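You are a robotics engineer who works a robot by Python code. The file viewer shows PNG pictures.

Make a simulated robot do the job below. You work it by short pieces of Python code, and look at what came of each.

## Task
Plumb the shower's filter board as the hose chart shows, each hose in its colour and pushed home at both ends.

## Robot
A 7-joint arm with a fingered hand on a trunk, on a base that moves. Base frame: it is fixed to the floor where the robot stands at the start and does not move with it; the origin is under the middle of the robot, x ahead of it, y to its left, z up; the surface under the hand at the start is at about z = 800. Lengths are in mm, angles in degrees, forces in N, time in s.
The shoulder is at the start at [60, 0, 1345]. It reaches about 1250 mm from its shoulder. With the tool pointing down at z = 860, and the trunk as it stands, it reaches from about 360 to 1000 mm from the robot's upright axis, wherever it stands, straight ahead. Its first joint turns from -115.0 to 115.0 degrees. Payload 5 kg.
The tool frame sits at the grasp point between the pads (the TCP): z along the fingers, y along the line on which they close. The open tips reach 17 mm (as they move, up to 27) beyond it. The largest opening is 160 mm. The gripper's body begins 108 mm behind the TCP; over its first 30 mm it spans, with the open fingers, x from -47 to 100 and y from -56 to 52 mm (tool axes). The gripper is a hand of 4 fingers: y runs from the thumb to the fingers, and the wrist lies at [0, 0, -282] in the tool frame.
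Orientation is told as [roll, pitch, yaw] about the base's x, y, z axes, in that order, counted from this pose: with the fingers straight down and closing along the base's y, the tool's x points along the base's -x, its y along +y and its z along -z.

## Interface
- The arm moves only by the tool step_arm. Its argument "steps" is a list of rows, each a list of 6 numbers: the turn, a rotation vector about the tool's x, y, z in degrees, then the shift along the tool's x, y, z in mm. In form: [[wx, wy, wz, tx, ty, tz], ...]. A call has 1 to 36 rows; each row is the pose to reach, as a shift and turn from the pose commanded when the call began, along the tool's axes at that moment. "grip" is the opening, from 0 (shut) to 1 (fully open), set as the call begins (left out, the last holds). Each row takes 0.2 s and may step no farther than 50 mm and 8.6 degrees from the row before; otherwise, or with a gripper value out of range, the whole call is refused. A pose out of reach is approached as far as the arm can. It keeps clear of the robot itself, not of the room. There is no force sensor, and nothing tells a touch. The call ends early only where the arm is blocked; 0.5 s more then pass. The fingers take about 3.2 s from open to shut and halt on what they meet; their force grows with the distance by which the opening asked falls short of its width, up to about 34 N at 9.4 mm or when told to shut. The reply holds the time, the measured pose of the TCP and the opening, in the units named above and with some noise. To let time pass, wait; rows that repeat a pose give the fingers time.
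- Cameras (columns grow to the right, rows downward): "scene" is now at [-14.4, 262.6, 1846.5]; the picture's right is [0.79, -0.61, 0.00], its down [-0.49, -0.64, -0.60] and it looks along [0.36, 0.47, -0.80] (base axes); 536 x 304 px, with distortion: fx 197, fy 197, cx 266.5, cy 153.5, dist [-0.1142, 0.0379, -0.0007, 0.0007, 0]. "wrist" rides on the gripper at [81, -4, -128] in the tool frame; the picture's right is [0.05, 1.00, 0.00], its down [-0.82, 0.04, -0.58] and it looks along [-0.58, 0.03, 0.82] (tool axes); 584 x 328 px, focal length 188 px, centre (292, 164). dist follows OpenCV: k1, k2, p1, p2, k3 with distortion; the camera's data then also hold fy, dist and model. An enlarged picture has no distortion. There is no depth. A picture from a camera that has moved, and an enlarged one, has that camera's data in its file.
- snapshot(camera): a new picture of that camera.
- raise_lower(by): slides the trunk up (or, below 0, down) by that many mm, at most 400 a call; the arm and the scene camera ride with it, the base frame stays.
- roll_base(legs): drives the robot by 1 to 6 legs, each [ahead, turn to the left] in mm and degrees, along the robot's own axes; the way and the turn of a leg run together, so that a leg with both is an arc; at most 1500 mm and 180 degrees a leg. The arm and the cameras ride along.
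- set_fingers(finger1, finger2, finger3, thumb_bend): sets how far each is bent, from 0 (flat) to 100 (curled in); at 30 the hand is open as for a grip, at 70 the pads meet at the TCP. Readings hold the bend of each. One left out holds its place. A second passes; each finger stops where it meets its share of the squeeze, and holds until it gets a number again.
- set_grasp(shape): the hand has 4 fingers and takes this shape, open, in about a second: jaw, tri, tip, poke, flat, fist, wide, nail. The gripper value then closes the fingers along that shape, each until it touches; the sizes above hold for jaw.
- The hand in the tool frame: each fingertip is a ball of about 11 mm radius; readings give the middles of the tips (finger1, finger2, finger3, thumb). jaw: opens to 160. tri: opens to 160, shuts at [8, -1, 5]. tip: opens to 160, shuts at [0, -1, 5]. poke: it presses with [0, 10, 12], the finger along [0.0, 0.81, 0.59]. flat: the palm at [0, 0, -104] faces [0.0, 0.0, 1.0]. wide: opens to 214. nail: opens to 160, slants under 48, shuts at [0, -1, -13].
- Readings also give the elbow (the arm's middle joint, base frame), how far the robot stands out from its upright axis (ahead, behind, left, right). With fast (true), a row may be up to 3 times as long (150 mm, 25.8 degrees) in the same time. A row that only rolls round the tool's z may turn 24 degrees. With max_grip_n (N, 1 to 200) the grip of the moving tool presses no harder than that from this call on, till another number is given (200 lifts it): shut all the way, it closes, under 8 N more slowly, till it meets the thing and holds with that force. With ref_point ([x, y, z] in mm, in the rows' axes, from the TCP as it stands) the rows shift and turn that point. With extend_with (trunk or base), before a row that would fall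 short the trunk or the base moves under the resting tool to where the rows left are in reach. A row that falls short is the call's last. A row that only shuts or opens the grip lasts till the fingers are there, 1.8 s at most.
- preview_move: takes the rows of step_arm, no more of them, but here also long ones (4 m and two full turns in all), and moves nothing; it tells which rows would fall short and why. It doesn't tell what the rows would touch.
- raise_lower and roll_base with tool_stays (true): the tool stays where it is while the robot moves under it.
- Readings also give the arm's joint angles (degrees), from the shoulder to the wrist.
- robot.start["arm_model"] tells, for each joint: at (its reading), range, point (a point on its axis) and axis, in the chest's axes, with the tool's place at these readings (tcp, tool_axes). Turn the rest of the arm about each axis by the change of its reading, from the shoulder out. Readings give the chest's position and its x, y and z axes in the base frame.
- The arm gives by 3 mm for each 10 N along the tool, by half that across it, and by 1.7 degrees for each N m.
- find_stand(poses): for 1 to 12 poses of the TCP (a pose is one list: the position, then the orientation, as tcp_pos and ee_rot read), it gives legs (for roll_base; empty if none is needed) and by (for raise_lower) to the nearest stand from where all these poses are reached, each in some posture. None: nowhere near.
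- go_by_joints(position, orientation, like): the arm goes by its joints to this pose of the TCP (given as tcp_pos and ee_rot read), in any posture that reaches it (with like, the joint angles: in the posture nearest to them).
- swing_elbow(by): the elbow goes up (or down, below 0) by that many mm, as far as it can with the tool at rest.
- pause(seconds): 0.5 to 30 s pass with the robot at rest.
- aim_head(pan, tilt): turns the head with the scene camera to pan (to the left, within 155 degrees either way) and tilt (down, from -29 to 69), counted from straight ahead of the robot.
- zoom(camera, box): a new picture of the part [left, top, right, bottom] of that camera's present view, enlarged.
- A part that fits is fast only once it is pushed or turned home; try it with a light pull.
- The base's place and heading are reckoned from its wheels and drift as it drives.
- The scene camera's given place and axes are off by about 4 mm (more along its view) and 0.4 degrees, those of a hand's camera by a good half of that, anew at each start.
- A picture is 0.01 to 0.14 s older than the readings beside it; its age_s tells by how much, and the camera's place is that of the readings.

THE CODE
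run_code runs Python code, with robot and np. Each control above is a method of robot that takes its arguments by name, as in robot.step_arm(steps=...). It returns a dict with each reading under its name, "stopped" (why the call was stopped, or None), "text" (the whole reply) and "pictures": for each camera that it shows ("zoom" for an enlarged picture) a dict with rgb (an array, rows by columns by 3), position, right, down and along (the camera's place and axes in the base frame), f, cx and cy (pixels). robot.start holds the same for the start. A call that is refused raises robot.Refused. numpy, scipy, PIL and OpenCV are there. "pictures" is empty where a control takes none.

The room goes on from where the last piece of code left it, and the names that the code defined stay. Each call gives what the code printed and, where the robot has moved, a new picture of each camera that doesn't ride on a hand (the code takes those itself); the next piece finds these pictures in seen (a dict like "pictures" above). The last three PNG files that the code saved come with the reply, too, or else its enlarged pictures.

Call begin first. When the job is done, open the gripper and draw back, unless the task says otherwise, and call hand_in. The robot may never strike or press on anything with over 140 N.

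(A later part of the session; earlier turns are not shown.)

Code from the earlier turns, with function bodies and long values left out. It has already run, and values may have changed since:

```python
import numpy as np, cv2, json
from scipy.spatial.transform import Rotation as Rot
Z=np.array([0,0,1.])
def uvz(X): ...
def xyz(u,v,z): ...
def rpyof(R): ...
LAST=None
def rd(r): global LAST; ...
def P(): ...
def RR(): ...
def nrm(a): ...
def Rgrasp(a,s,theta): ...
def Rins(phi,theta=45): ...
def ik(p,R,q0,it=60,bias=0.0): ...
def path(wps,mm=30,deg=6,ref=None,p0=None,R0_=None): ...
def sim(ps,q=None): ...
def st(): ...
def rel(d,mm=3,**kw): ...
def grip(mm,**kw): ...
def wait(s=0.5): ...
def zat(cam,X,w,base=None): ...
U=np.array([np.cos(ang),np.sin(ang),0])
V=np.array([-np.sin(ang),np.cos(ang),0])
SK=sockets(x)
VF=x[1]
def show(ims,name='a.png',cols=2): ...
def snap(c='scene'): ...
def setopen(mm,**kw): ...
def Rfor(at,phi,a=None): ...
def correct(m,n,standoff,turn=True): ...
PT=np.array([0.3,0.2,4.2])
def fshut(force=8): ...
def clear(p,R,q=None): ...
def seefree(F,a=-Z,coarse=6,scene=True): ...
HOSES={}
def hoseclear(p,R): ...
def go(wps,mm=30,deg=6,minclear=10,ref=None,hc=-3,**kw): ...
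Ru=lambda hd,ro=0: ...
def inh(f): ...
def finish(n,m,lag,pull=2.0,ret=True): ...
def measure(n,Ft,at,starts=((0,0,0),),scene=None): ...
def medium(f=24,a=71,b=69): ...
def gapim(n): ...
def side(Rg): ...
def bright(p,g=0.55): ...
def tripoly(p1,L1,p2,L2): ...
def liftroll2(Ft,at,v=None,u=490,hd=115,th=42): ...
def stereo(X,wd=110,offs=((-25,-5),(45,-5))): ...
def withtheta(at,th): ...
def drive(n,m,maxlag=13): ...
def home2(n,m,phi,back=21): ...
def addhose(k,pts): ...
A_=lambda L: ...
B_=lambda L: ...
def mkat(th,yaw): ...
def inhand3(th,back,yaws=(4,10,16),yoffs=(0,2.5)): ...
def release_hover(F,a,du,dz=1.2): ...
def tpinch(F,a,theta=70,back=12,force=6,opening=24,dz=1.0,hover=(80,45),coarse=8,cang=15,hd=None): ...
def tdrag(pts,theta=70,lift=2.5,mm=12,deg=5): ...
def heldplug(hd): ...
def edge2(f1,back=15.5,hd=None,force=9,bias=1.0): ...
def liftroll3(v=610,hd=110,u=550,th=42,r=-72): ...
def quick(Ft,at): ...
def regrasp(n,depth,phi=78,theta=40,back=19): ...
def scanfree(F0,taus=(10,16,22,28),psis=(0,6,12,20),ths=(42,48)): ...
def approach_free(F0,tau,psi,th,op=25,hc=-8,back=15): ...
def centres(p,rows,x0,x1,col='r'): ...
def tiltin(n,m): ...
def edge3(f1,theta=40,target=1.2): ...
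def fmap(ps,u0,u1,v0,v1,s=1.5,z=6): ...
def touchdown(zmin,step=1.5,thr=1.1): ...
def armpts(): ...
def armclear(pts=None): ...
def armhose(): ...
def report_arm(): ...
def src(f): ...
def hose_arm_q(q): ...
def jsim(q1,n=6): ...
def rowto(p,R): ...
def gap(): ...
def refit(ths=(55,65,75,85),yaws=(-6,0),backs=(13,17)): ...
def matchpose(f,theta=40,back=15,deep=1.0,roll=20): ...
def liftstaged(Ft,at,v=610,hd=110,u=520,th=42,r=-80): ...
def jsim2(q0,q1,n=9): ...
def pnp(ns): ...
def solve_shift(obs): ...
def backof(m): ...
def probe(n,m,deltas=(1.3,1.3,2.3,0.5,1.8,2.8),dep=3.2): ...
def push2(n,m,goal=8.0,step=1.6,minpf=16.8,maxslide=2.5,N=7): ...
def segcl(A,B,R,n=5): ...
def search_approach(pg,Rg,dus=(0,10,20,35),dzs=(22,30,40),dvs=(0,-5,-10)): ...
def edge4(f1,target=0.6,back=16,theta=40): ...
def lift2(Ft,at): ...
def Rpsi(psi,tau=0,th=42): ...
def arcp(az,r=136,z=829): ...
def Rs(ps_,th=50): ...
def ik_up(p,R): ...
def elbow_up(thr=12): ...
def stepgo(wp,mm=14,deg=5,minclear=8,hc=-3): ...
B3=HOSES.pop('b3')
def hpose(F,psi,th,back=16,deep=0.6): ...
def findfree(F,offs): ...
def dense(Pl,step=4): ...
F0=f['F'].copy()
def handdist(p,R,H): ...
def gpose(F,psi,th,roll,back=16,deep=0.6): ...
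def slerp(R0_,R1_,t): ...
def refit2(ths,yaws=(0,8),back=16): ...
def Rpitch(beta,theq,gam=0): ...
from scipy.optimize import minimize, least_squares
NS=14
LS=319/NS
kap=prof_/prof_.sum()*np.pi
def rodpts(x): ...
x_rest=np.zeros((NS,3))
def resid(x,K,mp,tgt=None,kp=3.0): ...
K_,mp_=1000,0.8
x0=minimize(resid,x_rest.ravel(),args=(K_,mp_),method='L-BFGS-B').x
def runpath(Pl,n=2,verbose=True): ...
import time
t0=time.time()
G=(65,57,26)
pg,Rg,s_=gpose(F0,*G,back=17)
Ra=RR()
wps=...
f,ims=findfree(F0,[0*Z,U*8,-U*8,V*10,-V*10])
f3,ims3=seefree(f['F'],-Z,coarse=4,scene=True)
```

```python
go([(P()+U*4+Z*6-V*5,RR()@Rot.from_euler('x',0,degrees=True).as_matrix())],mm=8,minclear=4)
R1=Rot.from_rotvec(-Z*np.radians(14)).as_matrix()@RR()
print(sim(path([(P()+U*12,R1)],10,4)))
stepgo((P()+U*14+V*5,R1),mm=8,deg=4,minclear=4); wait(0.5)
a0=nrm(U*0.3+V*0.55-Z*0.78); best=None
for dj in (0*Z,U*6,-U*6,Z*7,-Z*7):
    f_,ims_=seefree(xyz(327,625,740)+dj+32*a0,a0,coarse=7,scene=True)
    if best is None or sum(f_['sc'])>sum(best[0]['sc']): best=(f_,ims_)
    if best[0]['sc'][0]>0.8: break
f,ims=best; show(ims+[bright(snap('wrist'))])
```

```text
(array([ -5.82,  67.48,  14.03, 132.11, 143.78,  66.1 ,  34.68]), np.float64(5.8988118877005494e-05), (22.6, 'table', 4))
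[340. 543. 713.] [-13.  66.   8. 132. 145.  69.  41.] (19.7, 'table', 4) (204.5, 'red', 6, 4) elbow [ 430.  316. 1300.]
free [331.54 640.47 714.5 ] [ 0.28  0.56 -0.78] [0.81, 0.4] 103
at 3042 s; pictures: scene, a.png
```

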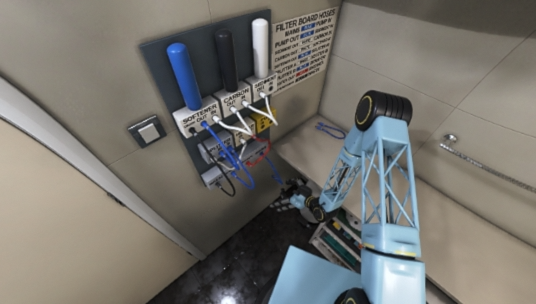

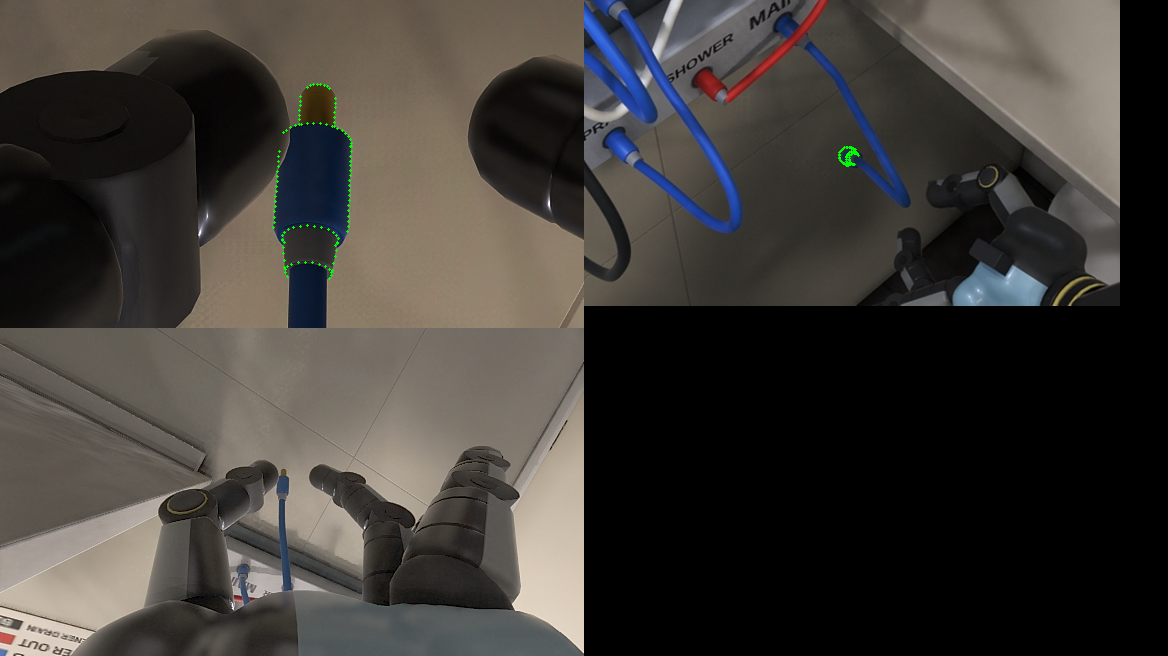

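```python
Fp,ap=f['F'].copy(),nrm(f['a'])
HB=dense(np.vstack([B3[1:-1]+np.array([0,0,0.]),Fp-ap*60,Fp-ap*42]))
def apose(F,a,rho,th,back=19,deep=0.8):
    s0=nrm(-Z-a*(-Z@a)); s1=nrm(np.cross(a,s0)); s1*=np.sign(s1@U)
    s=s0*np.cos(np.radians(rho))+s1*np.sin(np.radians(rho)); R=Rgrasp(a,s,th)
    return F-a*back+s*deep-R@PT,R,s
for t_ in (42,50):
    for rho in (-15,0,12,24,36,48,60):
        pg,Rg,s_=apose(Fp,ap,rho,t_); o=sim(path([(pg,Rg)],12,5))
        print(t_,rho,'z',np.round(uvz(Rg[:,2]),2),'y',np.round(uvz(Rg[:,1]),2),np.round(o[0]),round(float(o[1]),1),clear(pg,Rg,o[0]),round(handdist(pg,Rg,HB),1))
```

```text
42 -15 z [ 0.59  0.79 -0.17] y [-0.78  0.61  0.16] [  8. 103.  48. 124. 156.  95.  36.] 0.0 (53.8, 'wall', 15) 18.4
42 0 z [ 0.44  0.88 -0.16] y [-0.9   0.44  0.  ] [  2.  92.  37. 124. 154.  90.  40.] 0.0 (57.4, 'table', 4) 18.4
42 12 z [ 0.31  0.94 -0.16] y [-0.95  0.29 -0.13] [ -2.  85.  30. 124. 150.  86.  42.] 0.0 (44.8, 'table', 4) 17.9
42 24 z [ 0.18  0.97 -0.19] y [-0.96  0.12 -0.26] [ -4.  79.  24. 124. 144.  80.  42.] 0.0 (34.8, 'table', 4) 17.2
42 36 z [ 0.04  0.97 -0.24] y [-0.93 -0.05 -0.37] [ -7.  75.  19. 123. 138.  74.  42.] 0.0 (28.3, 'table', 4) 17.6
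42 48 z [-0.08  0.95 -0.29] y [-0.86 -0.22 -0.47] [ -9.  71.  14. 121. 131.  69.  42.] 0.0 (22.2, 'table', 24) 18.4
42 60 z [-0.2   0.91 -0.37] y [-0.75 -0.38 -0.55] [-12.  67.  11. 119. 123.  63.  43.] 0.0 (0.9, 'table', 24) 18.4
50 -15 z [ 0.61  0.79 -0.03] y [-0.78  0.61  0.16] [  9. 109.  47. 120. 144.  97.  33.] 0.0 (21.3, 'table', 26) 18.3
50 0 z [ 0.44  0.9  -0.02] y [-0.9   0.44 -0.  ] [  4.  97.  37. 121. 143.  93.  38.] 0.0 (45.7, 'table', 27) 18.3
50 12 z [ 0.3   0.95 -0.03] y [-0.95  0.29 -0.13] [  1.  90.  30. 121. 140.  89.  41.] 0.0 (46.3, 'table', 4) 18.3
50 24 z [ 0.14  0.99 -0.06] y [-0.96  0.12 -0.26] [ -1.  84.  24. 120. 134.  84.  42.] 0.0 (34.1, 'table', 4) 18.3
50 36 z [-0.01  0.99 -0.11] y [-0.93 -0.05 -0.37] [ -4.  79.  19. 119. 128.  78.  43.] 0.0 (25.2, 'table', 4) 18.3
50 48 z [-0.15  0.97 -0.18] y [-0.86 -0.22 -0.47] [ -6.  75.  15. 117. 121.  73.  44.] 0.0 (0.7, 'table', 24) 18.3
50 60 z [-0.28  0.92 -0.26] y [-0.75 -0.38 -0.55] [ -9.  71.  11. 115. 113.  67.  46.] 0.0 (-35.9, 'table', 24) 18.3
at 3042 s; pictures: none, as the robot has not moved
```

```python
def Rzy(z,y):
    z=nrm(xyz(*z)); y=xyz(*y); y=nrm(y-z*(y@z)); return np.c_[np.cross(y,z),y,z]
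def Eclamp(x,tgt,yv,adesv,ks):
    d=x.reshape(NS,3)-x_rest; Pn=rodpts(x); t=(Pn[-1]-Pn[-2])/LS
    E=0.5*K_*np.sum((d*np.array([0.85,1,1]))**2)+(Pn[1:,2].sum()-0.5*Pn[-1,2])/NS+0.5*np.sum((Pn[-1]-tgt)**2)+0.5*2000*(t@yv)**2+ks*(1-t@adesv)
    return E
def simcarry(keys,n=3,ks=25):
    x=x0.copy()
    for (p0_,R0_),(p1_,R1_) in zip(keys[:-1],keys[1:]):
        for t in np.linspace(0,1,n+1)[1:]:
            R=slerp(R0_,R1_,t); p=p0_+(p1_-p0_)*t; ad=R@mkat(45,0); J=uvz(p+R@PT-ad*13)
            x=minimize(Eclamp,x,args=(J,uvz(R[:,1]),uvz(ad),ks),method='L-BFGS-B',options=dict(maxiter=120)).x
            Pn=rodpts(x); tt=R.T@xyz(*nrm(Pn[-1]-Pn[-2])); H=dense(np.array([xyz(*q) for q in Pn[:-1]]))
            print(np.round(uvz(p)),'theta %.0f'%np.degrees(np.arctan2(tt[0],tt[2])),'F',np.round(Pn[-1]-J,1),'apex',np.round(Pn[7]),'hand-hose %.0f'%handdist(p,R,H),clear(p,R)[:2],hoseclear(p,R)[:2])
pg,Rg,s_=apose(Fp,ap,44,42); Rf=Rins(72,45)
keys=[(pg,Rg),(xyz(322,615,790),Rzy((-0.05,0.95,-0.3),(-0.62,-0.25,-0.74))),(xyz(345,610,845),Rzy((-0.1,0.95,-0.28),(-0.1,-0.28,-0.95))),(xyz(375,610,905),Rzy((-0.25,0.95,-0.15),(0.1,-0.12,-1))),(xyz(375,615,970),Rzy((-0.5,0.85,-0.1),(0.2,0,-1))),(xyz(350,635,1030),Rzy((-0.65,0.73,-0.18),(0.28,0,-0.95))),(SK['PUMP_IN']-V*42-Rf@PT,Rf)]
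simcarry(keys,n=2)
```

```text
[324. 620. 760.] theta 21 F [ 0.1  0.8 -0.6] apex [298. 517. 872.] hand-hose 2 (19.8, 'table') (119.9, 'red')
[322. 615. 790.] theta 19 F [ 0.3  1.4 -1.5] apex [294. 518. 898.] hand-hose 0 (6.4, 'table') (91.9, 'red')
[334. 612. 818.] theta 28 F [ 0.7  1.6 -2.4] apex [281. 523. 917.] hand-hose 18 (5.7, 'table') (71.3, 'red')
[345. 610. 845.] theta 50 F [ 1.6  1.4 -2.8] apex [251. 534. 918.] hand-hose 24 (38.0, 'table') (55.0, 'red')
[360. 610. 875.] theta 58 F [ 2.1  1.  -2.8] apex [242. 538. 910.] hand-hose 24 (16.0, 'table') (43.9, 'red')
[375. 610. 905.] theta 58 F [ 1.8  0.8 -2.3] apex [252. 531. 899.] hand-hose 24 (-6.3, 'table') (45.8, 'red')
[375. 612. 938.] theta 60 F [ 1.6  0.7 -2.2] apex [261. 527. 901.] hand-hose 24 (8.6, 'table') (49.3, 'red')
[375. 615. 970.] theta 65 F [ 1.2  0.6 -2.4] apex [271. 525. 911.] hand-hose 24 (43.0, 'table') (50.0, 'red')
[ 362.  625. 1000.] theta 66 F [ 1.2  0.3 -2.8] apex [274. 528. 927.] hand-hose 24 (55.3, 'row2') (43.1, 'red')
[ 350.  635. 1030.] theta 71 F [ 1.2  0.  -3.3] apex [272. 535. 945.] hand-hose 24 (45.8, 'row2') (39.6, 'red')
[ 338.  644. 1041.] theta 69 F [ 1.3 -0.1 -3.5] apex [269. 539. 953.] hand-hose 24 (36.5, 'row2') (31.4, 'red')
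[ 325.  654. 1051.] theta 67 F [ 1.4 -0.3 -3.8] apex [266. 545. 960.] hand-hose 24 (27.2, 'row2') (25.9, 'red')
at 3042 s; pictures: none, as the robot has not moved
```

```python
x_rest0=np.zeros((NS,3)); x_rest0[:,1]=-kap
OBS=np.array([(308,625,876),(285,568,873),(278,534,861),(277,527,837),(292,531,816),(296,551,799),(307,579,782),(322.5,622.6,739.5)])
def shape_err(kk):
    global x_rest,x0
    x_rest=x_rest0.copy(); x_rest[2]+=kk
    x0=minimize(resid,x_rest.ravel(),args=(K_,mp_),method='L-BFGS-B').x; D=dense(rodpts(x0),2)
    return np.r_[[np.linalg.norm(D-o_,axis=1).min() for o_ in OBS],rodpts(x0)[-1]-OBS[-1]]
best=min(((np.linalg.norm(shape_err(np.array([tw,0,bz]))),tw,bz) for tw in (-0.9,-0.6,0.6,0.9) for bz in (-0.4,0.4)))
o=least_squares(shape_err,[best[1],0,best[2]],diff_step=0.05,x_scale=0.3,max_nfev=12); print(o.x,np.round(shape_err(o.x)))
def simcarry(keys,n=2,ks=25,last=99):
    x=x0.copy(); rows=[]
    for (p0_,R0_),(p1_,R1_) in zip(keys[:-1],keys[1:]):
        for t in np.linspace(0,1,n+1)[1:]:
            R=slerp(R0_,R1_,t); p=p0_+(p1_-p0_)*t; ad=R@mkat(45,0); J=uvz(p+R@PT-ad*13)
            x=minimize(Eclamp,x,args=(J,uvz(R[:,1]),uvz(ad),ks),method='L-BFGS-B',options=dict(maxiter=120)).x
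            Pn=rodpts(x); tt=R.T@xyz(*nrm(Pn[-1]-Pn[-2])); H=dense(np.array([xyz(*q) for q in Pn[:-1]]))
        print(np.round(uvz(p)),'theta %.0f'%np.degrees(np.arctan2(tt[0],tt[2])),'F',np.round(Pn[-1]-J,1),'apex',np.round(Pn[7]),'hh %.0f'%handdist(p,R,H),clear(p,R)[:2],hoseclear(p,R)[:2])
lowk=[(pg,Rg),(xyz(316,615,790),Rzy((-0.05,0.95,-0.3),(-0.62,-0.25,-0.74))),(xyz(335,610,850),Rzy((-0.1,0.95,-0.28),(-0.15,-0.28,-0.95))),(xyz(362,610,910),Rzy((-0.2,0.95,-0.15),(0.0,-0.12,-1)))]
for ph in (72,90):
    Rf=Rins(ph,45); print('phi',ph)
    simcarry(lowk+[(xyz(375,615,975),Rzy((-0.45,0.88,-0.1),(0.1,0,-1))),(SK['PUMP_IN']-V*42-Rf@PT,Rf)])
Rf=Rins(85,45); print('wide')
simcarry(lowk+[(xyz(400,615,975),Rzy((-0.3,0.95,-0.05),(0.1,0,-1))),(xyz(470,630,1020),Rzy((-0.3,0.95,0),(0.0,0,-1))),(xyz(420,640,1100),Rzy((-0.6,0.8,0),(0.0,0,-1))),(SK['PUMP_IN']-V*42-Rf@PT,Rf)])
```

```text
[0.38 0.39 0.32] [ 3.  2.  2.  5.  5.  6.  9.  5. -1. -3. -3.]
phi 72
[316. 615. 790.] theta 24 F [ 0.6  0.8 -1.1] apex [269. 526. 902.] hh 12 (12.4, 'table') (90.1, 'red')
[335. 610. 850.] theta 44 F [ 2.   1.  -2.5] apex [237. 548. 927.] hh 25 (51.6, 'table') (48.1, 'red')
[362. 610. 910.] theta 54 F [ 1.9  0.5 -1.8] apex [234. 544. 907.] hh 25 (17.6, 'table') (40.8, 'red')
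[375. 615. 975.] theta 69 F [ 0.8  0.1 -2.2] apex [256. 537. 925.] hh 25 (44.3, 'table') (50.9, 'red')
[ 325.  654. 1051.] theta 79 F [ 1.1 -0.6 -3.4] apex [244. 561. 960.] hh 24 (27.2, 'row2') (25.9, 'red')
phi 90
[316. 615. 790.] theta 24 F [ 0.6  0.8 -1.1] apex [269. 526. 902.] hh 12 (12.4, 'table') (90.1, 'red')
[335. 610. 850.] theta 44 F [ 2.   1.  -2.5] apex [237. 548. 927.] hh 25 (51.6, 'table') (48.1, 'red')
[362. 610. 910.] theta 54 F [ 1.9  0.5 -1.8] apex [234. 544. 907.] hh 25 (17.6, 'table') (40.8, 'red')
[375. 615. 975.] theta 69 F [ 0.8  0.1 -2.2] apex [256. 537. 925.] hh 25 (44.3, 'table') (50.9, 'red')
[ 325.  654. 1050.] theta 62 F [ 0.8  0.2 -4.1] apex [259. 553. 961.] hh 12 (23.5, 'row3') (6.9, 'red')
wide
[316. 615. 790.] theta 24 F [ 0.6  0.8 -1.1] apex [269. 526. 902.] hh 12 (12.4, 'table') (90.1, 'red')
[335. 610. 850.] theta 44 F [ 2.   1.  -2.5] apex [237. 548. 927.] hh 25 (51.6, 'table') (48.1, 'red')
[362. 610. 910.] theta 54 F [ 1.9  0.5 -1.8] apex [234. 544. 907.] hh 25 (17.6, 'table') (40.8, 'red')
[400. 615. 975.] theta 61 F [ 0.1 -0.1 -2.3] apex [275. 533. 932.] hh 26 (43.3, 'table') (65.3, 'red')
[ 470.  630. 1020.] theta 75 F [-2.2 -0.6 -3.6] apex [327. 558. 981.] hh 26 (75.0, 'row2') (115.9, 'red')
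[ 420.  640. 1100.] theta 105 F [-1.5 -0.5 -6.6] apex [ 290.  603. 1011.] hh 20 (41.0, 'row2') (82.8, 'red')
[ 325.  654. 1051.] theta 69 F [ 1.  -0.  -3.9] apex [252. 557. 961.] hh 20 (27.1, 'row3') (16.0, 'red')
at 3042 s; pictures: none, as the robot has not moved
```

```python
pg,Rg,s_=apose(Fp,ap,42,45,back=18.5); print(uvz(s_))
wps=[(pg+s_*40-ap*10-V*15,Rg),(pg+s_*22,Rg)]
ps_=path(wps+[(pg,Rg)],8,4); print(sim(ps_),min(handdist(p_,R_,HB) for p_,R_ in ps_))
for wp in wps: stepgo(wp,mm=9,deg=4,minclear=4)
wait(0.5); f,ims=seefree(Fp,ap,coarse=5,scene=False); inh(f); allims=list(ims)
for k in range(4):
    if f['sc'][0]<0.6: break
    pg,Rg,s_=apose(f['F'],nrm(f['a']),42,45,back=18.5,deep=1.0)
    go([(pg,Rg)],mm=4,deg=2,minclear=3,hc=-25); wait(0.5)
    f,ims=seefree(f['F'],f['a'],coarse=4,scene=False); Ft,at,b,off=inh(f); allims+=ims
    th=np.arctan2(at[0],at[2]); sv=np.array([np.cos(th),0,-np.sin(th)]); print('deep',-off@sv)
    if abs(b-18.5)<1.2 and abs(-off@sv-1.0)<0.6 and abs(off[1])<1.5: break
show(allims)
```

```text
[ 0.34 -0.81 -0.47]
(array([ -2.49,  75.9 ,  20.69, 120.42, 129.25,  69.41,  39.56]), np.float64(5.205470381602342e-05), (14.1, 'table', 4)) 18.69617932975484
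[338. 571. 718.] [ -8.  75.   9. 123. 127.  80.  45.] (14.2, 'table', 4) (190.2, 'red', 7, 0) elbow [ 470.  292. 1227.]
[334. 607. 721.] [-10.  75.  11. 120. 130.  78.  46.] (18.1, 'table', 4) (172.5, 'red', 7, 2) elbow [ 457.  308. 1230.]
free [331.46 638.49 714.41] [ 0.28  0.57 -0.77] [0.95] 94
  rel: theta 44.7 yaw 0.0 back 18.1 off [-14.78   0.45  14.61]
free [331.18 638.17 714.24] [ 0.28  0.57 -0.77] [0.97] 86
  rel: theta 44.9 yaw 0.1 back 18.3 off [-0.51 -0.06  0.51]
deep 0.7266801961799929
at 3048 s; pictures: scene, a.png
```

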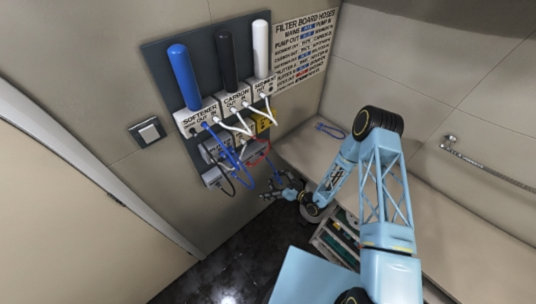

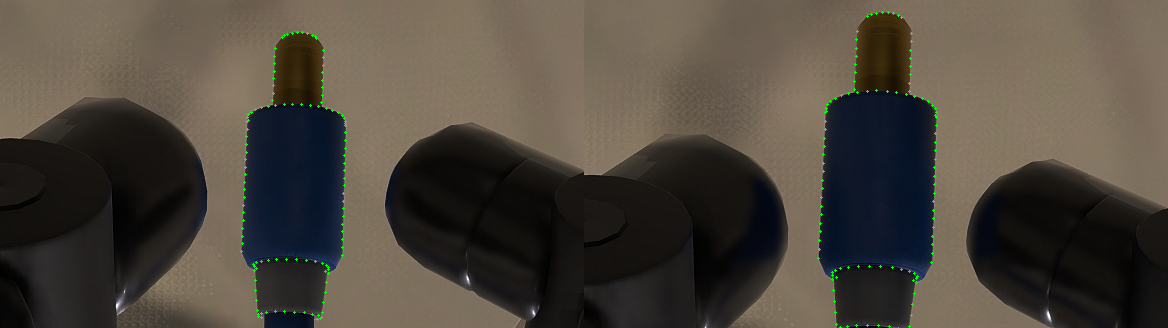

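```python
fshut(10); Ft,at,dp,sc,im=quick(Ft,at); ims=[im]
if 0<dp<2.6:
    fshut(20); Ft,at,dp,sc,im=quick(Ft,at); ims.append(im); wait(1.5); Ft,at,dp,sc,im=quick(Ft,at); ims.append(im)
show(ims)
```

```text
gap 33.9 [[29.4, 123.3, -14.0], [-0.1, 18.9, 6.3], [-29.9, 122.8, -13.3], [-0.2, -15.0, 4.4]]
t 3050.7 theta 45.6 yaw -0.2 back 18.7 deep 1.44 y 3.4 gap 33.9 sc 0.94
gap 32.5 [[29.4, 123.3, -14.0], [0.6, 28.8, 8.6], [-29.9, 122.8, -13.3], [0.0, -3.7, -1.6]]
t 3054.0 theta 45.7 yaw 6.2 back 16.2 deep -2.84 y 4.1 gap 32.5 sc 0.29
t 3056.0 theta 45.2 yaw 0.9 back 15.5 deep -3.73 y 6.5 gap 32.5 sc 0.23
at 3056 s; pictures: scene, a.png
```

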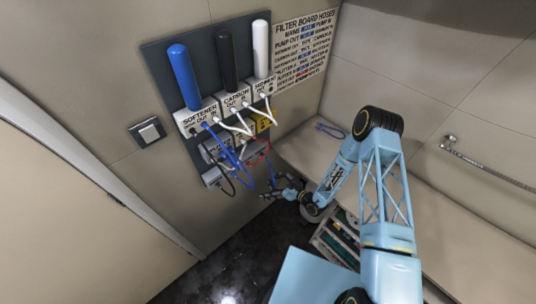

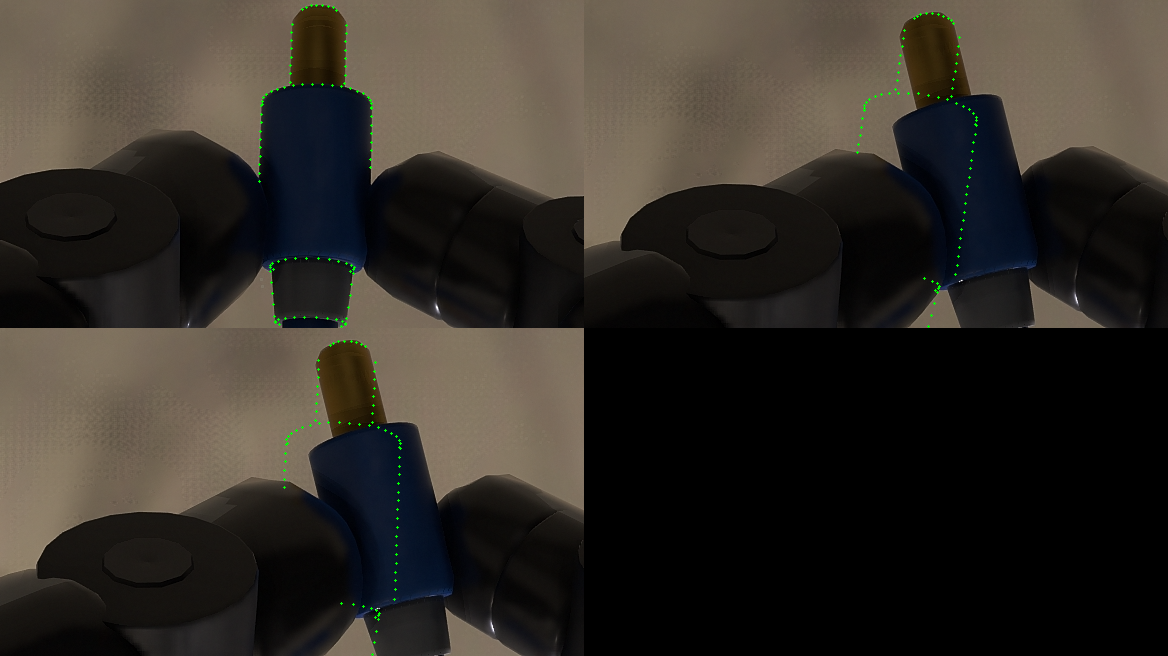

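```python
setopen(25,max_grip_n=10); wait(1.0)
f,ims=seefree(f['F'],f['a'],coarse=5,scene=False); Ft,at,b,off=inh(f); allims=list(ims)
for k in range(3):
    th=np.arctan2(at[0],at[2]); sv=np.array([np.cos(th),0,-np.sin(th)]); print('deep',-off@sv)
    if f['sc'][0]<0.6 or (abs(b-18)<1.2 and abs(-off@sv-0.8)<0.6 and abs(off[1])<1.5): break
    pg,Rg,s_=apose(f['F'],nrm(f['a']),42,45,back=18,deep=0.8)
    go([(pg,Rg)],mm=4,deg=2,minclear=3,hc=-25); wait(0.5)
    f,ims=seefree(f['F'],f['a'],coarse=4,scene=False); Ft,at,b,off=inh(f); allims+=ims
if f['sc'][0]>0.6:
    grip(0,max_grip_n=24); wait(0.5); print(LAST['fingertips'],LAST['bend'])
    Ft,at,dp,sc,im=quick(Ft,at); allims.append(im); wait(1.5); Ft,at,dp,sc,im=quick(Ft,at); allims.append(im)
show(allims)
```

```text
free [331.09 638.11 714.11] [ 0.28  0.57 -0.77] [0.96] 88
  rel: theta 45.0 yaw 0.1 back 18.3 off [-0.49  0.09  0.49]
deep 0.6925784314258886
[[29.9, 103.8, 0.0], [0.2, 15.0, 6.0], [-30.2, 100.0, 1.5], [0.4, -17.2, 3.0]] [19.0, 68.0, 23.0, 67.0]
t 3063.1 theta 45.6 yaw -1.6 back 17.9 deep 0.66 y -0.0 gap 32.2 sc 0.95
t 3065.1 theta 45.5 yaw -1.6 back 17.9 deep 0.62 y -0.0 gap 32.2 sc 0.95
at 3065 s; pictures: scene, a.png
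```

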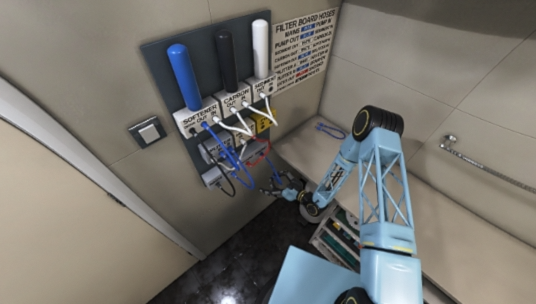

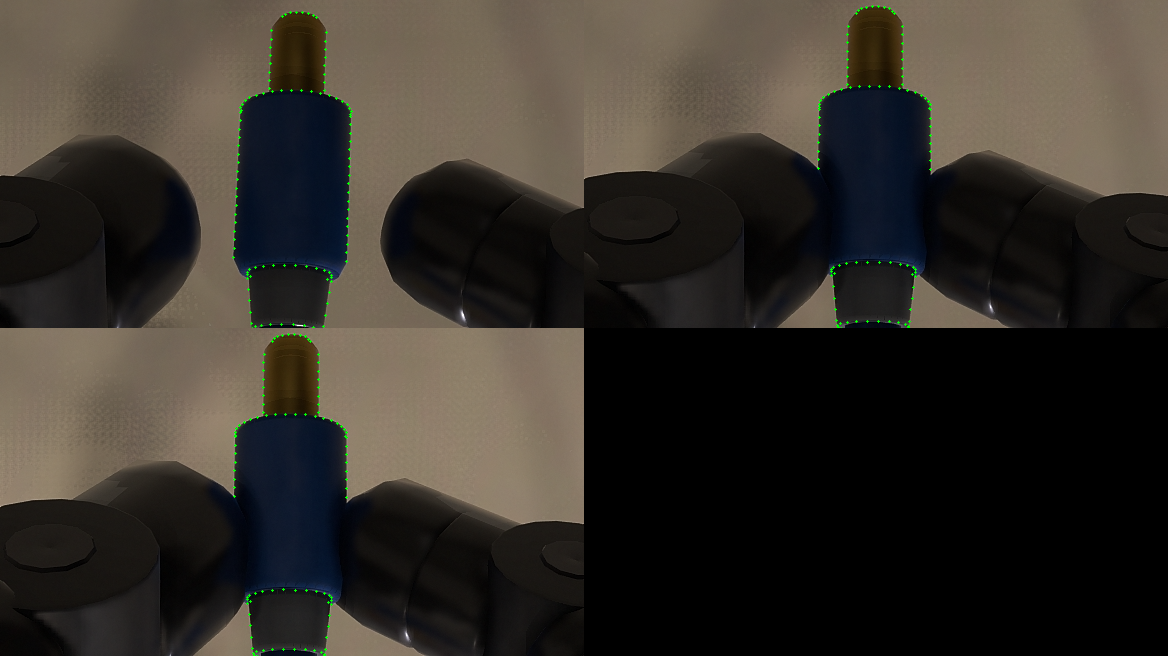

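```python
rd(robot.set_fingers(finger1=0,finger3=0)); print(LAST['fingertips'])
Ft,at,dp,sc,im=quick(Ft,at)
keys=[(xyz(320,617,765),Rzy((-0.03,0.97,-0.22),(-0.8,-0.15,-0.58))),(xyz(314,615,795),Rzy((-0.03,0.95,-0.3),(-0.62,-0.25,-0.74))),(xyz(333,610,852),Rzy((-0.1,0.95,-0.28),(-0.15,-0.28,-0.95))),(xyz(358,610,915),Rzy((-0.2,0.95,-0.15),(0.0,-0.12,-1))),(xyz(370,615,980),Rzy((-0.42,0.9,-0.08),(0.05,0,-1)))]
for k in range(1,6):
    o=sim(path(keys[:k],10,5)); print(np.round(o[0]),round(float(o[1]),2),o[2],hoseclear(*keys[k-1]))
def track(Ft,at):
    Ft,at,dp,sc,im=quick(Ft,at)
    if sc<0.65:
        thc=np.degrees(np.arctan2(at[0],at[2])); Ft,at,sc,im=refit2((thc-25,thc-12,thc+12,thc+25),yaws=(0,),back=17.5)
    return Ft,at,sc,im
ims=[]
for wp in keys[:3]:
    go([wp],mm=10,deg=5,minclear=3); Ft,at,sc,im=track(Ft,at); ims.append(im)
    thc=np.degrees(np.arctan2(at[0],at[2]))
    if gap()<29.5 or not 20<thc<85: break
st(); show(ims+[bright(zat('scene',xyz(300,580,880),70))])
```

```text
[[30.3, 120.6, -11.2], [0.2, 15.0, 6.0], [-30.1, 120.7, -12.3], [0.4, -17.2, 3.0]]
t 3066.5 theta 45.6 yaw -1.7 back 17.9 deep 0.66 y -0.0 gap 32.2 sc 0.95
[-10.  70.  14. 125. 134.  76.  34.] 0.0 (27.8, 'table', 4) (120.2, 'red', 7, 2)
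[-12.  63.  14. 129. 137.  71.  22.] 0.0 (17.0, 'table', 22) (85.7, 'red', 7, 2)
[-13.  55.  10. 130. 129.  70.   2.] 0.0 (6.8, 'table', 22) (46.0, 'red', 6, 11)
[ -6.  52.  11. 127. 116.  72.  -1.] 0.0 (6.8, 'table', 22) (40.4, 'red', 5, 11)
[ -2.  49.  14. 119.  97.  73.   9.] 0.0 (6.8, 'table', 22) (49.3, 'red', 4, 12)
t 3068.3 theta 45.2 yaw -1.5 back 17.8 deep 0.41 y -0.0 gap 32.2 sc 0.97
t 3070.1 theta 45.0 yaw -1.4 back 17.9 deep 0.46 y -0.1 gap 32.2 sc 0.91
t 3072.6 theta 44.5 yaw -1.8 back 17.5 deep -0.57 y -0.1 gap 32.2 sc 0.83
uvz [333.61 609.87 851.8 ] q [-22.3  53.8  -0.5 130.  130.8  76.3   7.6] elbow [ 350.07  336.52 1398.8 ] open 131.5 stop None t 3072.6
at 3073 s; pictures: scene, a.png
```

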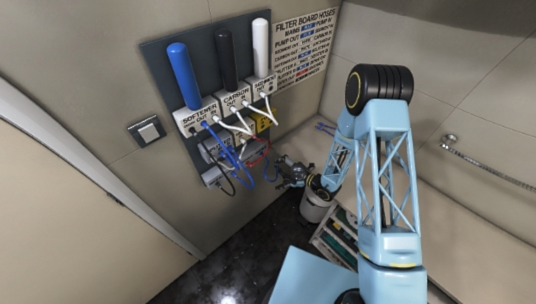

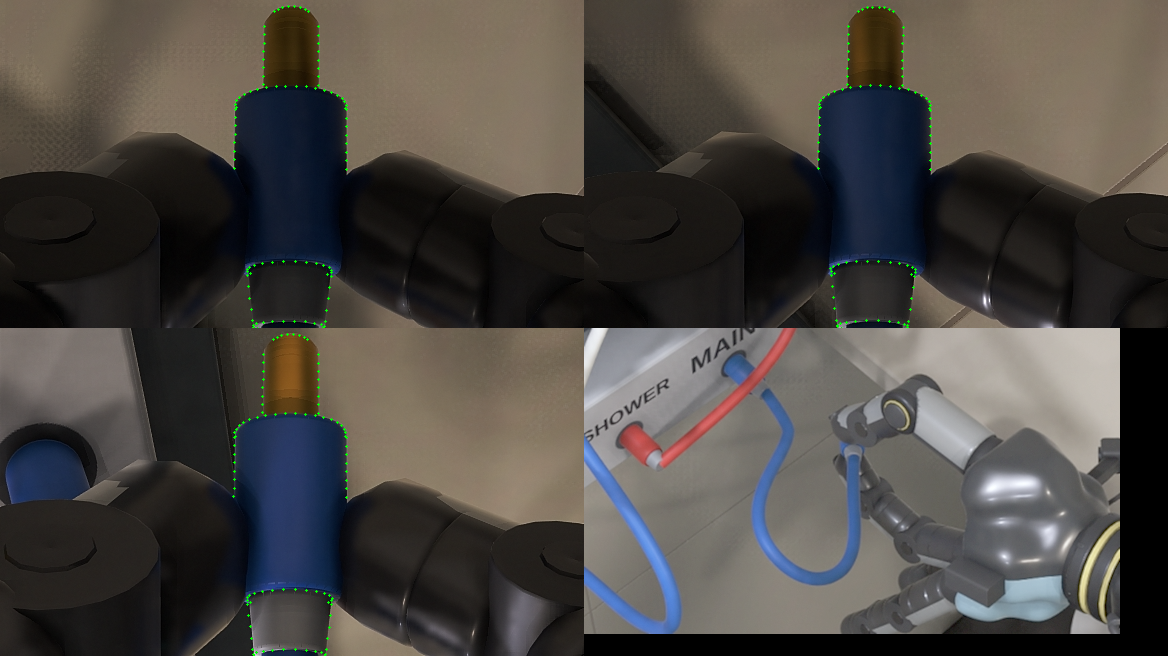

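```python
n='PUMP_IN'; phi=76; ims=[]
Rg=Rfor(at,phi); tipt=Ft+at*14; pT=SK[n]-V*10-Rg@tipt
rest=keys[3:]+[(pT+U*22-V*18-Z*12,slerp(keys[-1][1],Rg,0.7)),(pT,Rg)]
for k in range(1,5):
    o=sim(path(rest[:k],10,5)); print(np.round(o[0]),round(float(o[1]),2),o[2],hoseclear(*rest[k-1]))
print(clear(pT+V*19,Rg),hoseclear(pT+V*19,Rg))
for wp in rest:
    go([wp],mm=11,deg=5,minclear=3); Ft,at,sc,im=track(Ft,at); ims.append(im); report_arm()
    thc=np.degrees(np.arctan2(at[0],at[2]))
    if gap()<29.5 or not 20<thc<85: break
st(); show(ims[-2:]+[bright(zat('scene',xyz(300,600,980),70)),bright(snap('wrist'))])
```

```text
[-15.  51.   2. 127. 119.  79.   3.] 0.0 (22.6, 'table', 18) (40.4, 'red', 5, 11)
[ -9.  48.   5. 119. 100.  79.  10.] 0.0 (18.7, 'table', 18) (49.3, 'red', 4, 12)
[-10.  42.   8. 112.  85.  76.  19.] 0.0 (18.7, 'table', 18) (40.4, 'red', 2, 12)
[-11.  42.  10. 109.  80.  75.  22.] 0.0 (18.7, 'table', 18) (24.6, 'red', 2, 12)
(6.9, 'row2', 13) (19.5, 'red', 6, 15)
t 3075.5 theta 49.4 yaw -5.2 back 18.0 deep 0.23 y 0.4 gap 32.2 sc 0.90
[358. 611. 916.] elbow [ 357.  309. 1416.] hose 180 {'table': 104, 'wall': 363, 'trolley': 144, 'bin': 427, 'row3': 305} None
t 3079.5 theta 53.4 yaw -6.1 back 18.1 deep 0.22 y 0.5 gap 32.2 sc 0.92
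[371. 615. 980.] elbow [ 353.  289. 1440.] hose 197 {'table': 149, 'wall': 343, 'trolley': 191, 'bin': 468, 'row3': 294} None
t 3081.9 theta 52.5 yaw -6.3 back 18.2 deep 0.88 y 0.6 gap 32.2 sc 0.90
[ 346.  636. 1038.] elbow [ 314.  284. 1477.] hose 178 {'table': 228, 'wall': 285, 'trolley': 281, 'bin': 547, 'row3': 247} None
t 3083.4 theta 52.6 yaw -6.4 back 18.1 deep 0.51 y 0.6 gap 32.2 sc 0.95
[ 325.  654. 1052.] elbow [ 301.  290. 1482.] hose 158 {'table': 250, 'wall': 248, 'trolley': 314, 'bin': 569, 'row3': 212} None
uvz [ 324.52  654.23 1051.9 ] q [-23.7  41.3  -6.1 109.   86.4  84.1  21.2] elbow [ 301.38  291.54 1480.9 ] open 130.5 stop None t 3083.4
at 3083 s; pictures: scene, a.png
```

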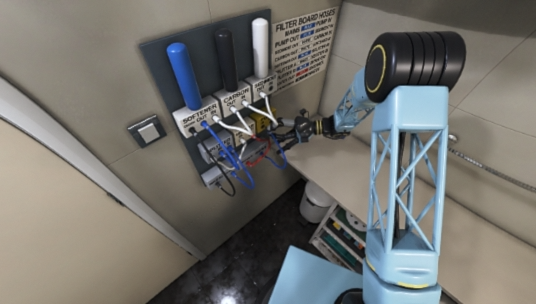

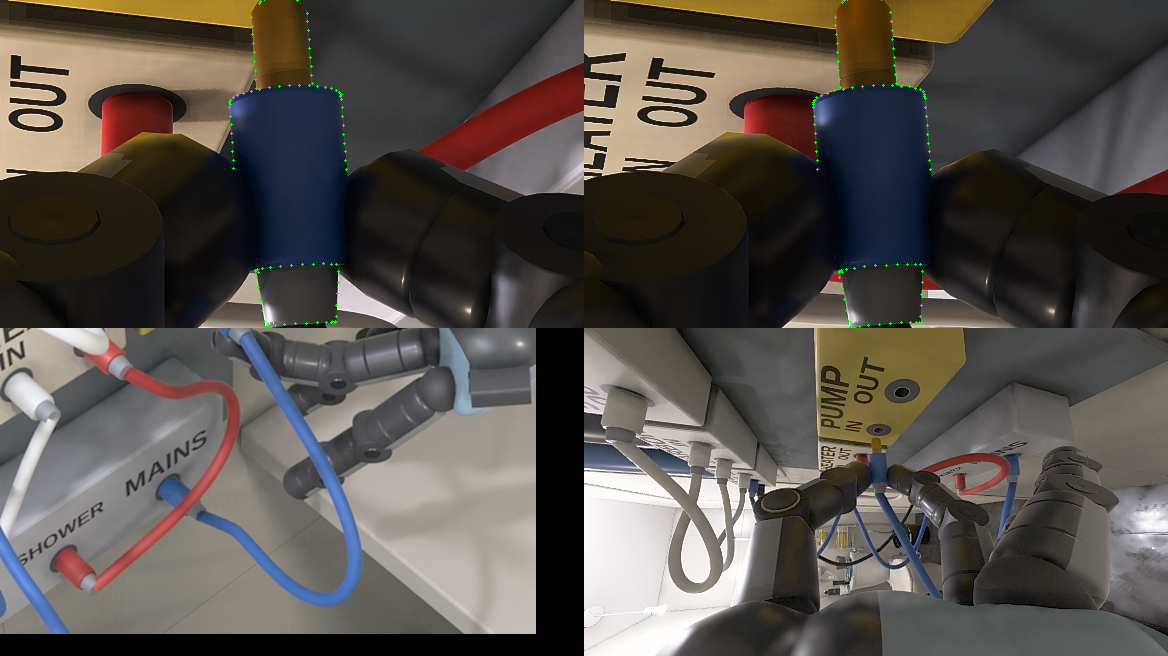

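```python
def probe(n,m,deltas=(1.3,1.3,2.3,0.5,1.8,2.8),dep=3.2):
    b0=backof(m); g0=gap()
    for dl in deltas:
        cam=P()+RR()@np.array([81,-4,-128.]); ry=uvz(nrm(SK[n]-cam)); tu,tz=dl*ry[0],dl*ry[2]
        for k in range(2):
            e=m['e']; lat=(e[0]-tu)*U+(e[2]-tz)*Z
            if np.linalg.norm(lat)<0.6: break
            rel(-0.75*lat,mm=1.5); m=measure(n,m['Ft'],m['at'])
        e=m['e']; lat=(e[0]-tu)*U+(e[2]-tz)*Z
        if m['sc']<0.55: show(m['ims']); raise Exception('bad fit')
        d=dep+0.21*dl-e[1]; rel(V*d-0.5*lat,mm=1.2); m=measure(n,m['Ft'],m['at']); print('  delta',dl,'back %.1f gap %.1f'%(backof(m),gap()))
        if m['e'][1]>2.6: return m,True
        rel(-V*(dep+0.21*dl+1.3),mm=2); m=measure(n,m['Ft'],m['at'])
        if backof(m)<b0-2 or gap()<g0-1.6: print('sliding'); break
    return m,False
m=measure(n,Ft,at); correct(m,n,2.8); m=measure(n,m['Ft'],m['at'])
m,ok=probe(n,m,deltas=(1.0,1.0,0.2,1.9,0.6,1.4)); print(ok); show(m['ims']+[gapim(n)]); report_arm()
```

```text
tip [ 2.25 -9.27  3.22] tilt u 7.9 z 6.6 sc 0.94/-1.00 Ft [14.12 -1.25 16.5 ] th 53.8  
tip [ 1.33 -4.73  1.53] tilt u -0.8 z 0.4 sc 0.95/-1.00 Ft [14.96 -1.29 14.29] th 53.1  
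tip [ 0.07 -4.46 -0.01] tilt u -0.4 z 0.7 sc 0.96/-1.00 Ft [14.71 -1.25 15.  ] th 53.6  
tip [-2.02 -4.   -0.65] tilt u -0.3 z 0.6 sc 0.91/-1.00 Ft [14.67 -1.24 15.15] th 53.7  
tip [-2.78  3.27 -0.85] tilt u -3.2 z -0.3 sc 0.90/-1.00 Ft [14.14 -1.17 15.29] th 50.6  
  delta 1.0 back 17.8 gap 33.3
True
[ 324.  668. 1052.] elbow [ 298.  309. 1469.] hose 144 {'table': 271, 'wall': 199, 'trolley': 353, 'bin': 590, 'row3': 181} None
at 3090 s; pictures: scene, a.png
```

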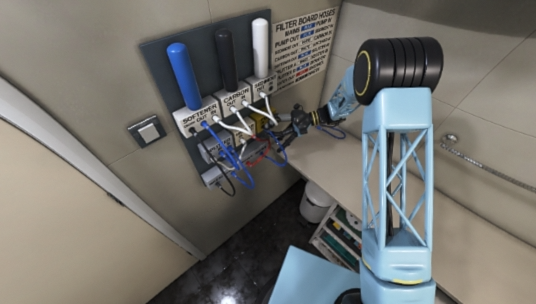

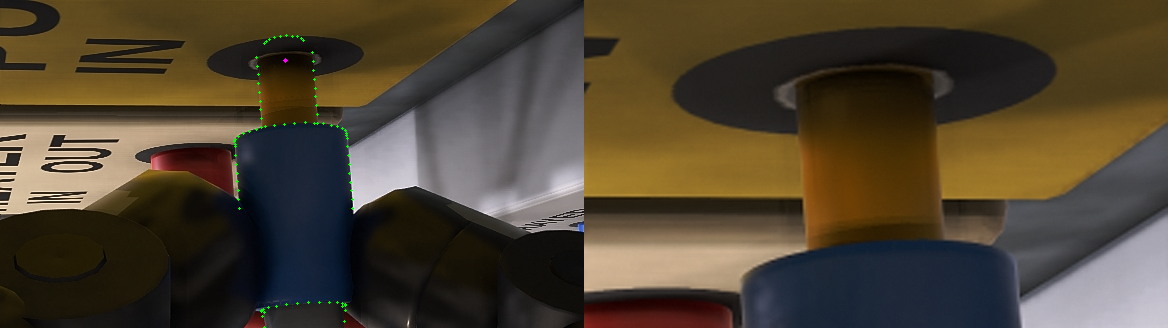

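```python
def push3(n,m,goal=13.6,step=1.8,minpf=16.3,maxslide=2.5,N=12,maxlag=8.5):
    b0=backof(m); g0=gap(); v0=P()@V; cmd=0; lag=0
    for k in range(N):
        aa=uvz(m['f']['a'])
        if m['sc']<0.5 or np.hypot(aa[0],aa[2])>0.15: print('CHECK fit/tilt'); break
        lat=np.clip(0.6*22*np.array([aa[0],aa[2]]),-0.8,0.8)
        rel(V*step+U*lat[0]+Z*lat[1],mm=1.0); cmd+=step; m=measure(n,m['Ft'],m['at']); lag=cmd-(P()@V-v0); pf=VF-(P()+RR()@PT)@V
        print('   cmd %.1f lag %.1f pf %.1f back %.1f gap %.1f'%(cmd,lag,pf,backof(m),gap()))
        if (m['e'][1]>=goal and (goal<13 or lag>7)) or pf<minpf or backof(m)<b0-maxslide or gap()<g0-3 or lag>maxlag: break
    return m,lag
m,lag=push3(n,m); show(m['ims']+[gapim(n)])
```

```text
tip [-1.74  4.58 -0.51] tilt u -0.3 z 1.0 sc 0.90/-1.00 Ft [14.37 -1.22 15.21] th 53.8  
   cmd 1.8 lag 0.8 pf 26.9 back 17.9 gap 33.3
tip [-2.33  5.13 -0.73] tilt u -1.3 z 0.4 sc 0.92/-1.00 Ft [14.09 -1.07 15.55] th 52.7  
   cmd 3.6 lag 2.1 pf 26.4 back 17.9 gap 33.3
tip [-1.57  7.09 -0.5 ] tilt u 0.1 z 1.1 sc 0.88/-1.00 Ft [14.27 -1.25 15.61] th 54.2  
   cmd 5.4 lag 3.1 pf 25.6 back 18.0 gap 33.3
tip [-0.75  8.61 -0.15] tilt u 2.4 z 1.9 sc 0.96/-1.00 Ft [14.47 -1.2  15.33] th 56.7  
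   cmd 7.2 lag 2.3 pf 22.9 back 18.0 gap 33.3
tip [-1.74  8.99 -0.5 ] tilt u -1.9 z -0.2 sc 0.94/-1.00 Ft [13.76 -0.87 15.66] th 52.1  
   cmd 9.0 lag 3.7 pf 22.5 back 17.7 gap 31.3
tip [-2.47  9.94 -0.76] tilt u -1.6 z 0.0 sc 0.94/-1.00 Ft [13.63 -0.83 15.65] th 52.4  
   cmd 10.8 lag 4.4 pf 21.5 back 17.6 gap 31.3
tip [-1.78 12.48 -0.51] tilt u -0.1 z 0.6 sc 0.90/-1.00 Ft [13.94 -0.85 15.31] th 53.9  
   cmd 12.6 lag 2.6 pf 17.9 back 17.6 gap 31.3
tip [-1.93 13.85 -0.54] tilt u 0.4 z 0.7 sc 0.94/-1.00 Ft [14.02 -0.83 15.2 ] th 54.5  
   cmd 14.4 lag 4.5 pf 17.9 back 17.6 gap 31.3
tip [ 3.99 14.5   1.82] tilt u 3.8 z 1.6 sc 0.82/-1.00 Ft [17.02 -1.09 10.82] th 58.0  
   cmd 16.2 lag 4.8 pf 16.4 back 17.7 gap 31.3
tip [ 3.9  14.54  1.65] tilt u 4.0 z 1.6 sc 0.76/-1.00 Ft [16.44 -1.01 11.38] th 58.3  
   cmd 18.0 lag 6.3 pf 16.2 back 17.5 gap 31.3
at 3103 s; pictures: scene, a.png
```

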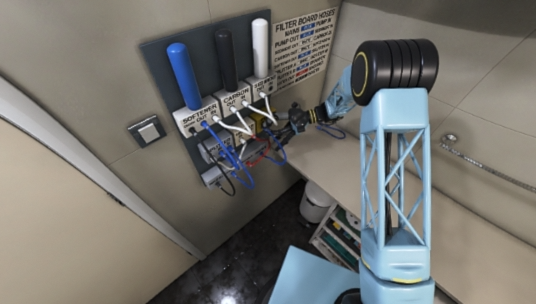

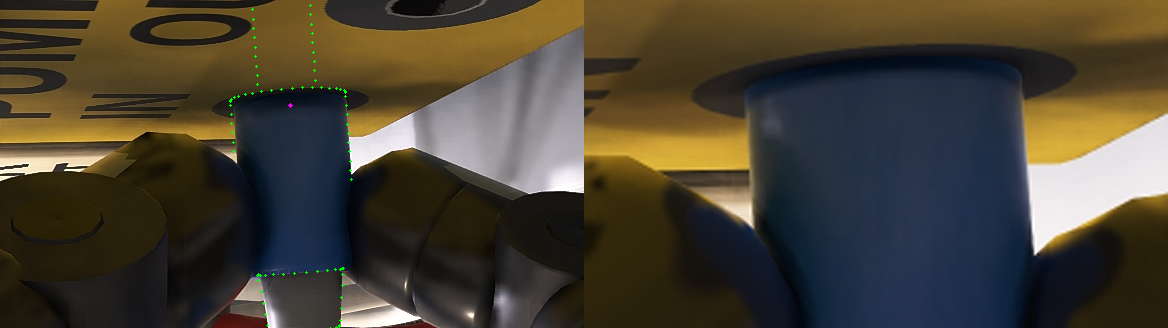

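```python
m=finish(n,m,lag,ret=False); g1=gapim(n)
p0=P()
go([(p0-V*5+U*4,None),(p0-V*18+U*28+Z*5,None),(p0-V*40+U*70+Z*15,None),(p0-V*100+U*110+Z*20,None)],mm=9,minclear=-15,hc=-12); st(); wait(1.0)
w=snap('wrist'); pw=zat('wrist',xyz(320,610,970),230,w); ps=zat('scene',xyz(310,610,970),80)
show([bright(pw),bright(ps),g1,bright(zat('wrist',SK['MAINS'],50,w))])
```

```text
tip [-1.25 14.24 -0.29] tilt u -0.8 z -0.2 sc 0.88/-1.00 Ft [14.47 -0.66 15.21] th 53.0  
tip [-0.97 15.01  0.03] tilt u 0.5 z 1.7 sc 0.76/-1.00 Ft [14.66  0.17 14.72] th 54.7  
DEPTH pulled 14.2 released 15.0
uvz [ 435.52  579.05 1074.1 ] q [-17.3  44.4 -11.7  95.1  70.7  96.5  32.2] elbow [ 347.21  266.8  1463.  ] open 24.8 stop None t 3111.7
at 3113 s; pictures: scene, a.png
```

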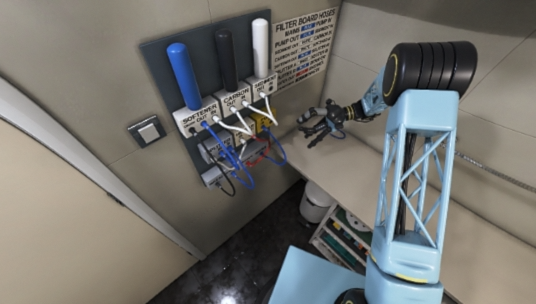

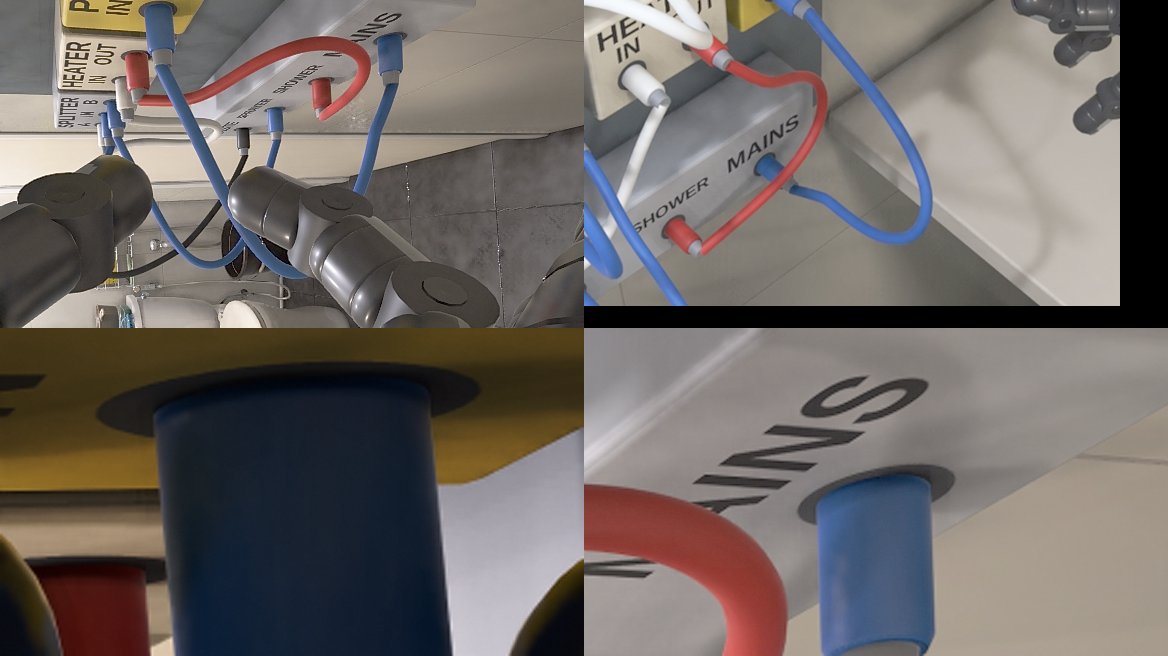

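```python
L1=[(163,66),(185,115),(212,170),(240,230),(290,272),(360,190),(378,130),(391,85)]
L2=[(808-584,15),(850-584,70),(895-584,130),(923-584,180),(925-584,215),(900-584,238),(860-584,225),(820-584,197),(795-584,190)]
p1=tripoly(pw,L1[:5],ps,L2[:6]); p2=tripoly(pw,L1[5:],ps,L2[5:])
addhose('b3',[(323,699,1050)]+[tuple(uvz(x)) for x in p1+p2]+[(308,699,880)])
wps=[(xyz(500,560,1060),slerp(RR(),Ru(100),0.4)),(xyz(600,570,1020),slerp(RR(),Ru(100),0.8)),(xyz(660,590,980),Ru(100))]
for k in range(1,4): print(sim(path(wps[:k],20,6)))
```

```text
[ 321.88  666.72 1048.78] [0.27 0.27]
[ 320.79  639.22 1037.27] [0.17 0.17]
[ 319.99  607.12 1022.57] [0.22 0.22]
[ 317.18  571.15 1006.22] [0.02 0.02]
[301.36 541.92 966.07] [0.02 0.02]
[304.79 593.83 910.72] [0.02 0.02]
[309.08 633.83 896.22] [0.28 0.28]
[307.29 665.36 881.25] [0.83 0.83]
(array([-20.21,  41.92, -14.02,  83.39,  47.  ,  87.12,  28.93]), np.float64(2.7891026791292544e-05), (105.1, 'back', 24))
(array([-27.18,  45.21, -19.21,  73.56,  27.22,  73.97,  23.77]), np.float64(2.7891026791292544e-05), (93.4, 'wall', 22))
(array([-31.2 ,  49.91, -22.63,  69.66,  19.11,  64.01,  21.69]), np.float64(2.7891026791292544e-05), (39.7, 'back', 15))
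at 3113 s; pictures: none, as the robot has not moved
```

```python
go([(xyz(500,540,1060),slerp(RR(),Ru(100),0.45)),(xyz(560,480,1040),Ru(100))],mm=22,deg=7); st()
q0=np.array(LAST['joint angles'],float); tg=xyz(580,480,1040)
q1=ik(tg,Ru(100),np.array([12,42,35,85,-25,60,40.]))[0]; print(np.round(q1)); jsim2(q0,q1,6)
try:
    r=robot.go_by_joints(position=[float(x) for x in tg],orientation=[float(x) for x in rpyof(Ru(100))],like=[float(x) for x in q1]); rd(r); st()
except Exception as e: print(e)
w=snap('wrist'); show([fmap(w,600,860,440,757,2.2,z=805),bright(w)],cols=2)
```

```text
uvz [ 561.99  481.35 1040.4 ] q [-40.4  32.2 -31.   96.1  19.3  57.2  16.7] elbow [ 202.68  280.1  1539.1 ] open 24.8 stop None t 3116.3
[  9.  35.  36.  94. -23.  59.  49.]
[ 560.  481. 1039.] z [-0.  0. -1.] y [ 0.98  0.18 -0.  ] elb [ 204.  283. 1538.] 211 (139.1, 'back', 15)
[ 555.  473. 1011.] z [-0.05 -0.05 -1.  ] y [ 0.98  0.17 -0.06] elb [ 242.  265. 1533.] 211 (144.4, 'back', 15)
[552. 469. 997.] z [-0.08 -0.08 -0.99] y [ 0.98  0.18 -0.09] elb [ 277.  241. 1529.] 216 (146.6, 'back', 15)
[555. 470. 997.] z [-0.08 -0.08 -0.99] y [ 0.98  0.18 -0.09] elb [ 307.  210. 1527.] 228 (143.8, 'back', 15)
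[ 564.  474. 1011.] z [-0.05 -0.05 -1.  ] y [ 0.98  0.18 -0.06] elb [ 332.  174. 1525.] 241 (134.9, 'back', 15)
[ 580.  480. 1040.] z [-0.  0. -1.] y [ 0.98  0.17 -0.  ] elb [ 351.  133. 1525.] 261 (119.8, 'back', 15)
uvz [ 579.76  480.01 1040.9 ] q [  6.9  34.3  33.8  93.7 -21.8  58.8  47.9] elbow [ 344.06  139.5  1527.4 ] open 24.8 stop None t 3120.6
at 3121 s; pictures: scene, a.png
```

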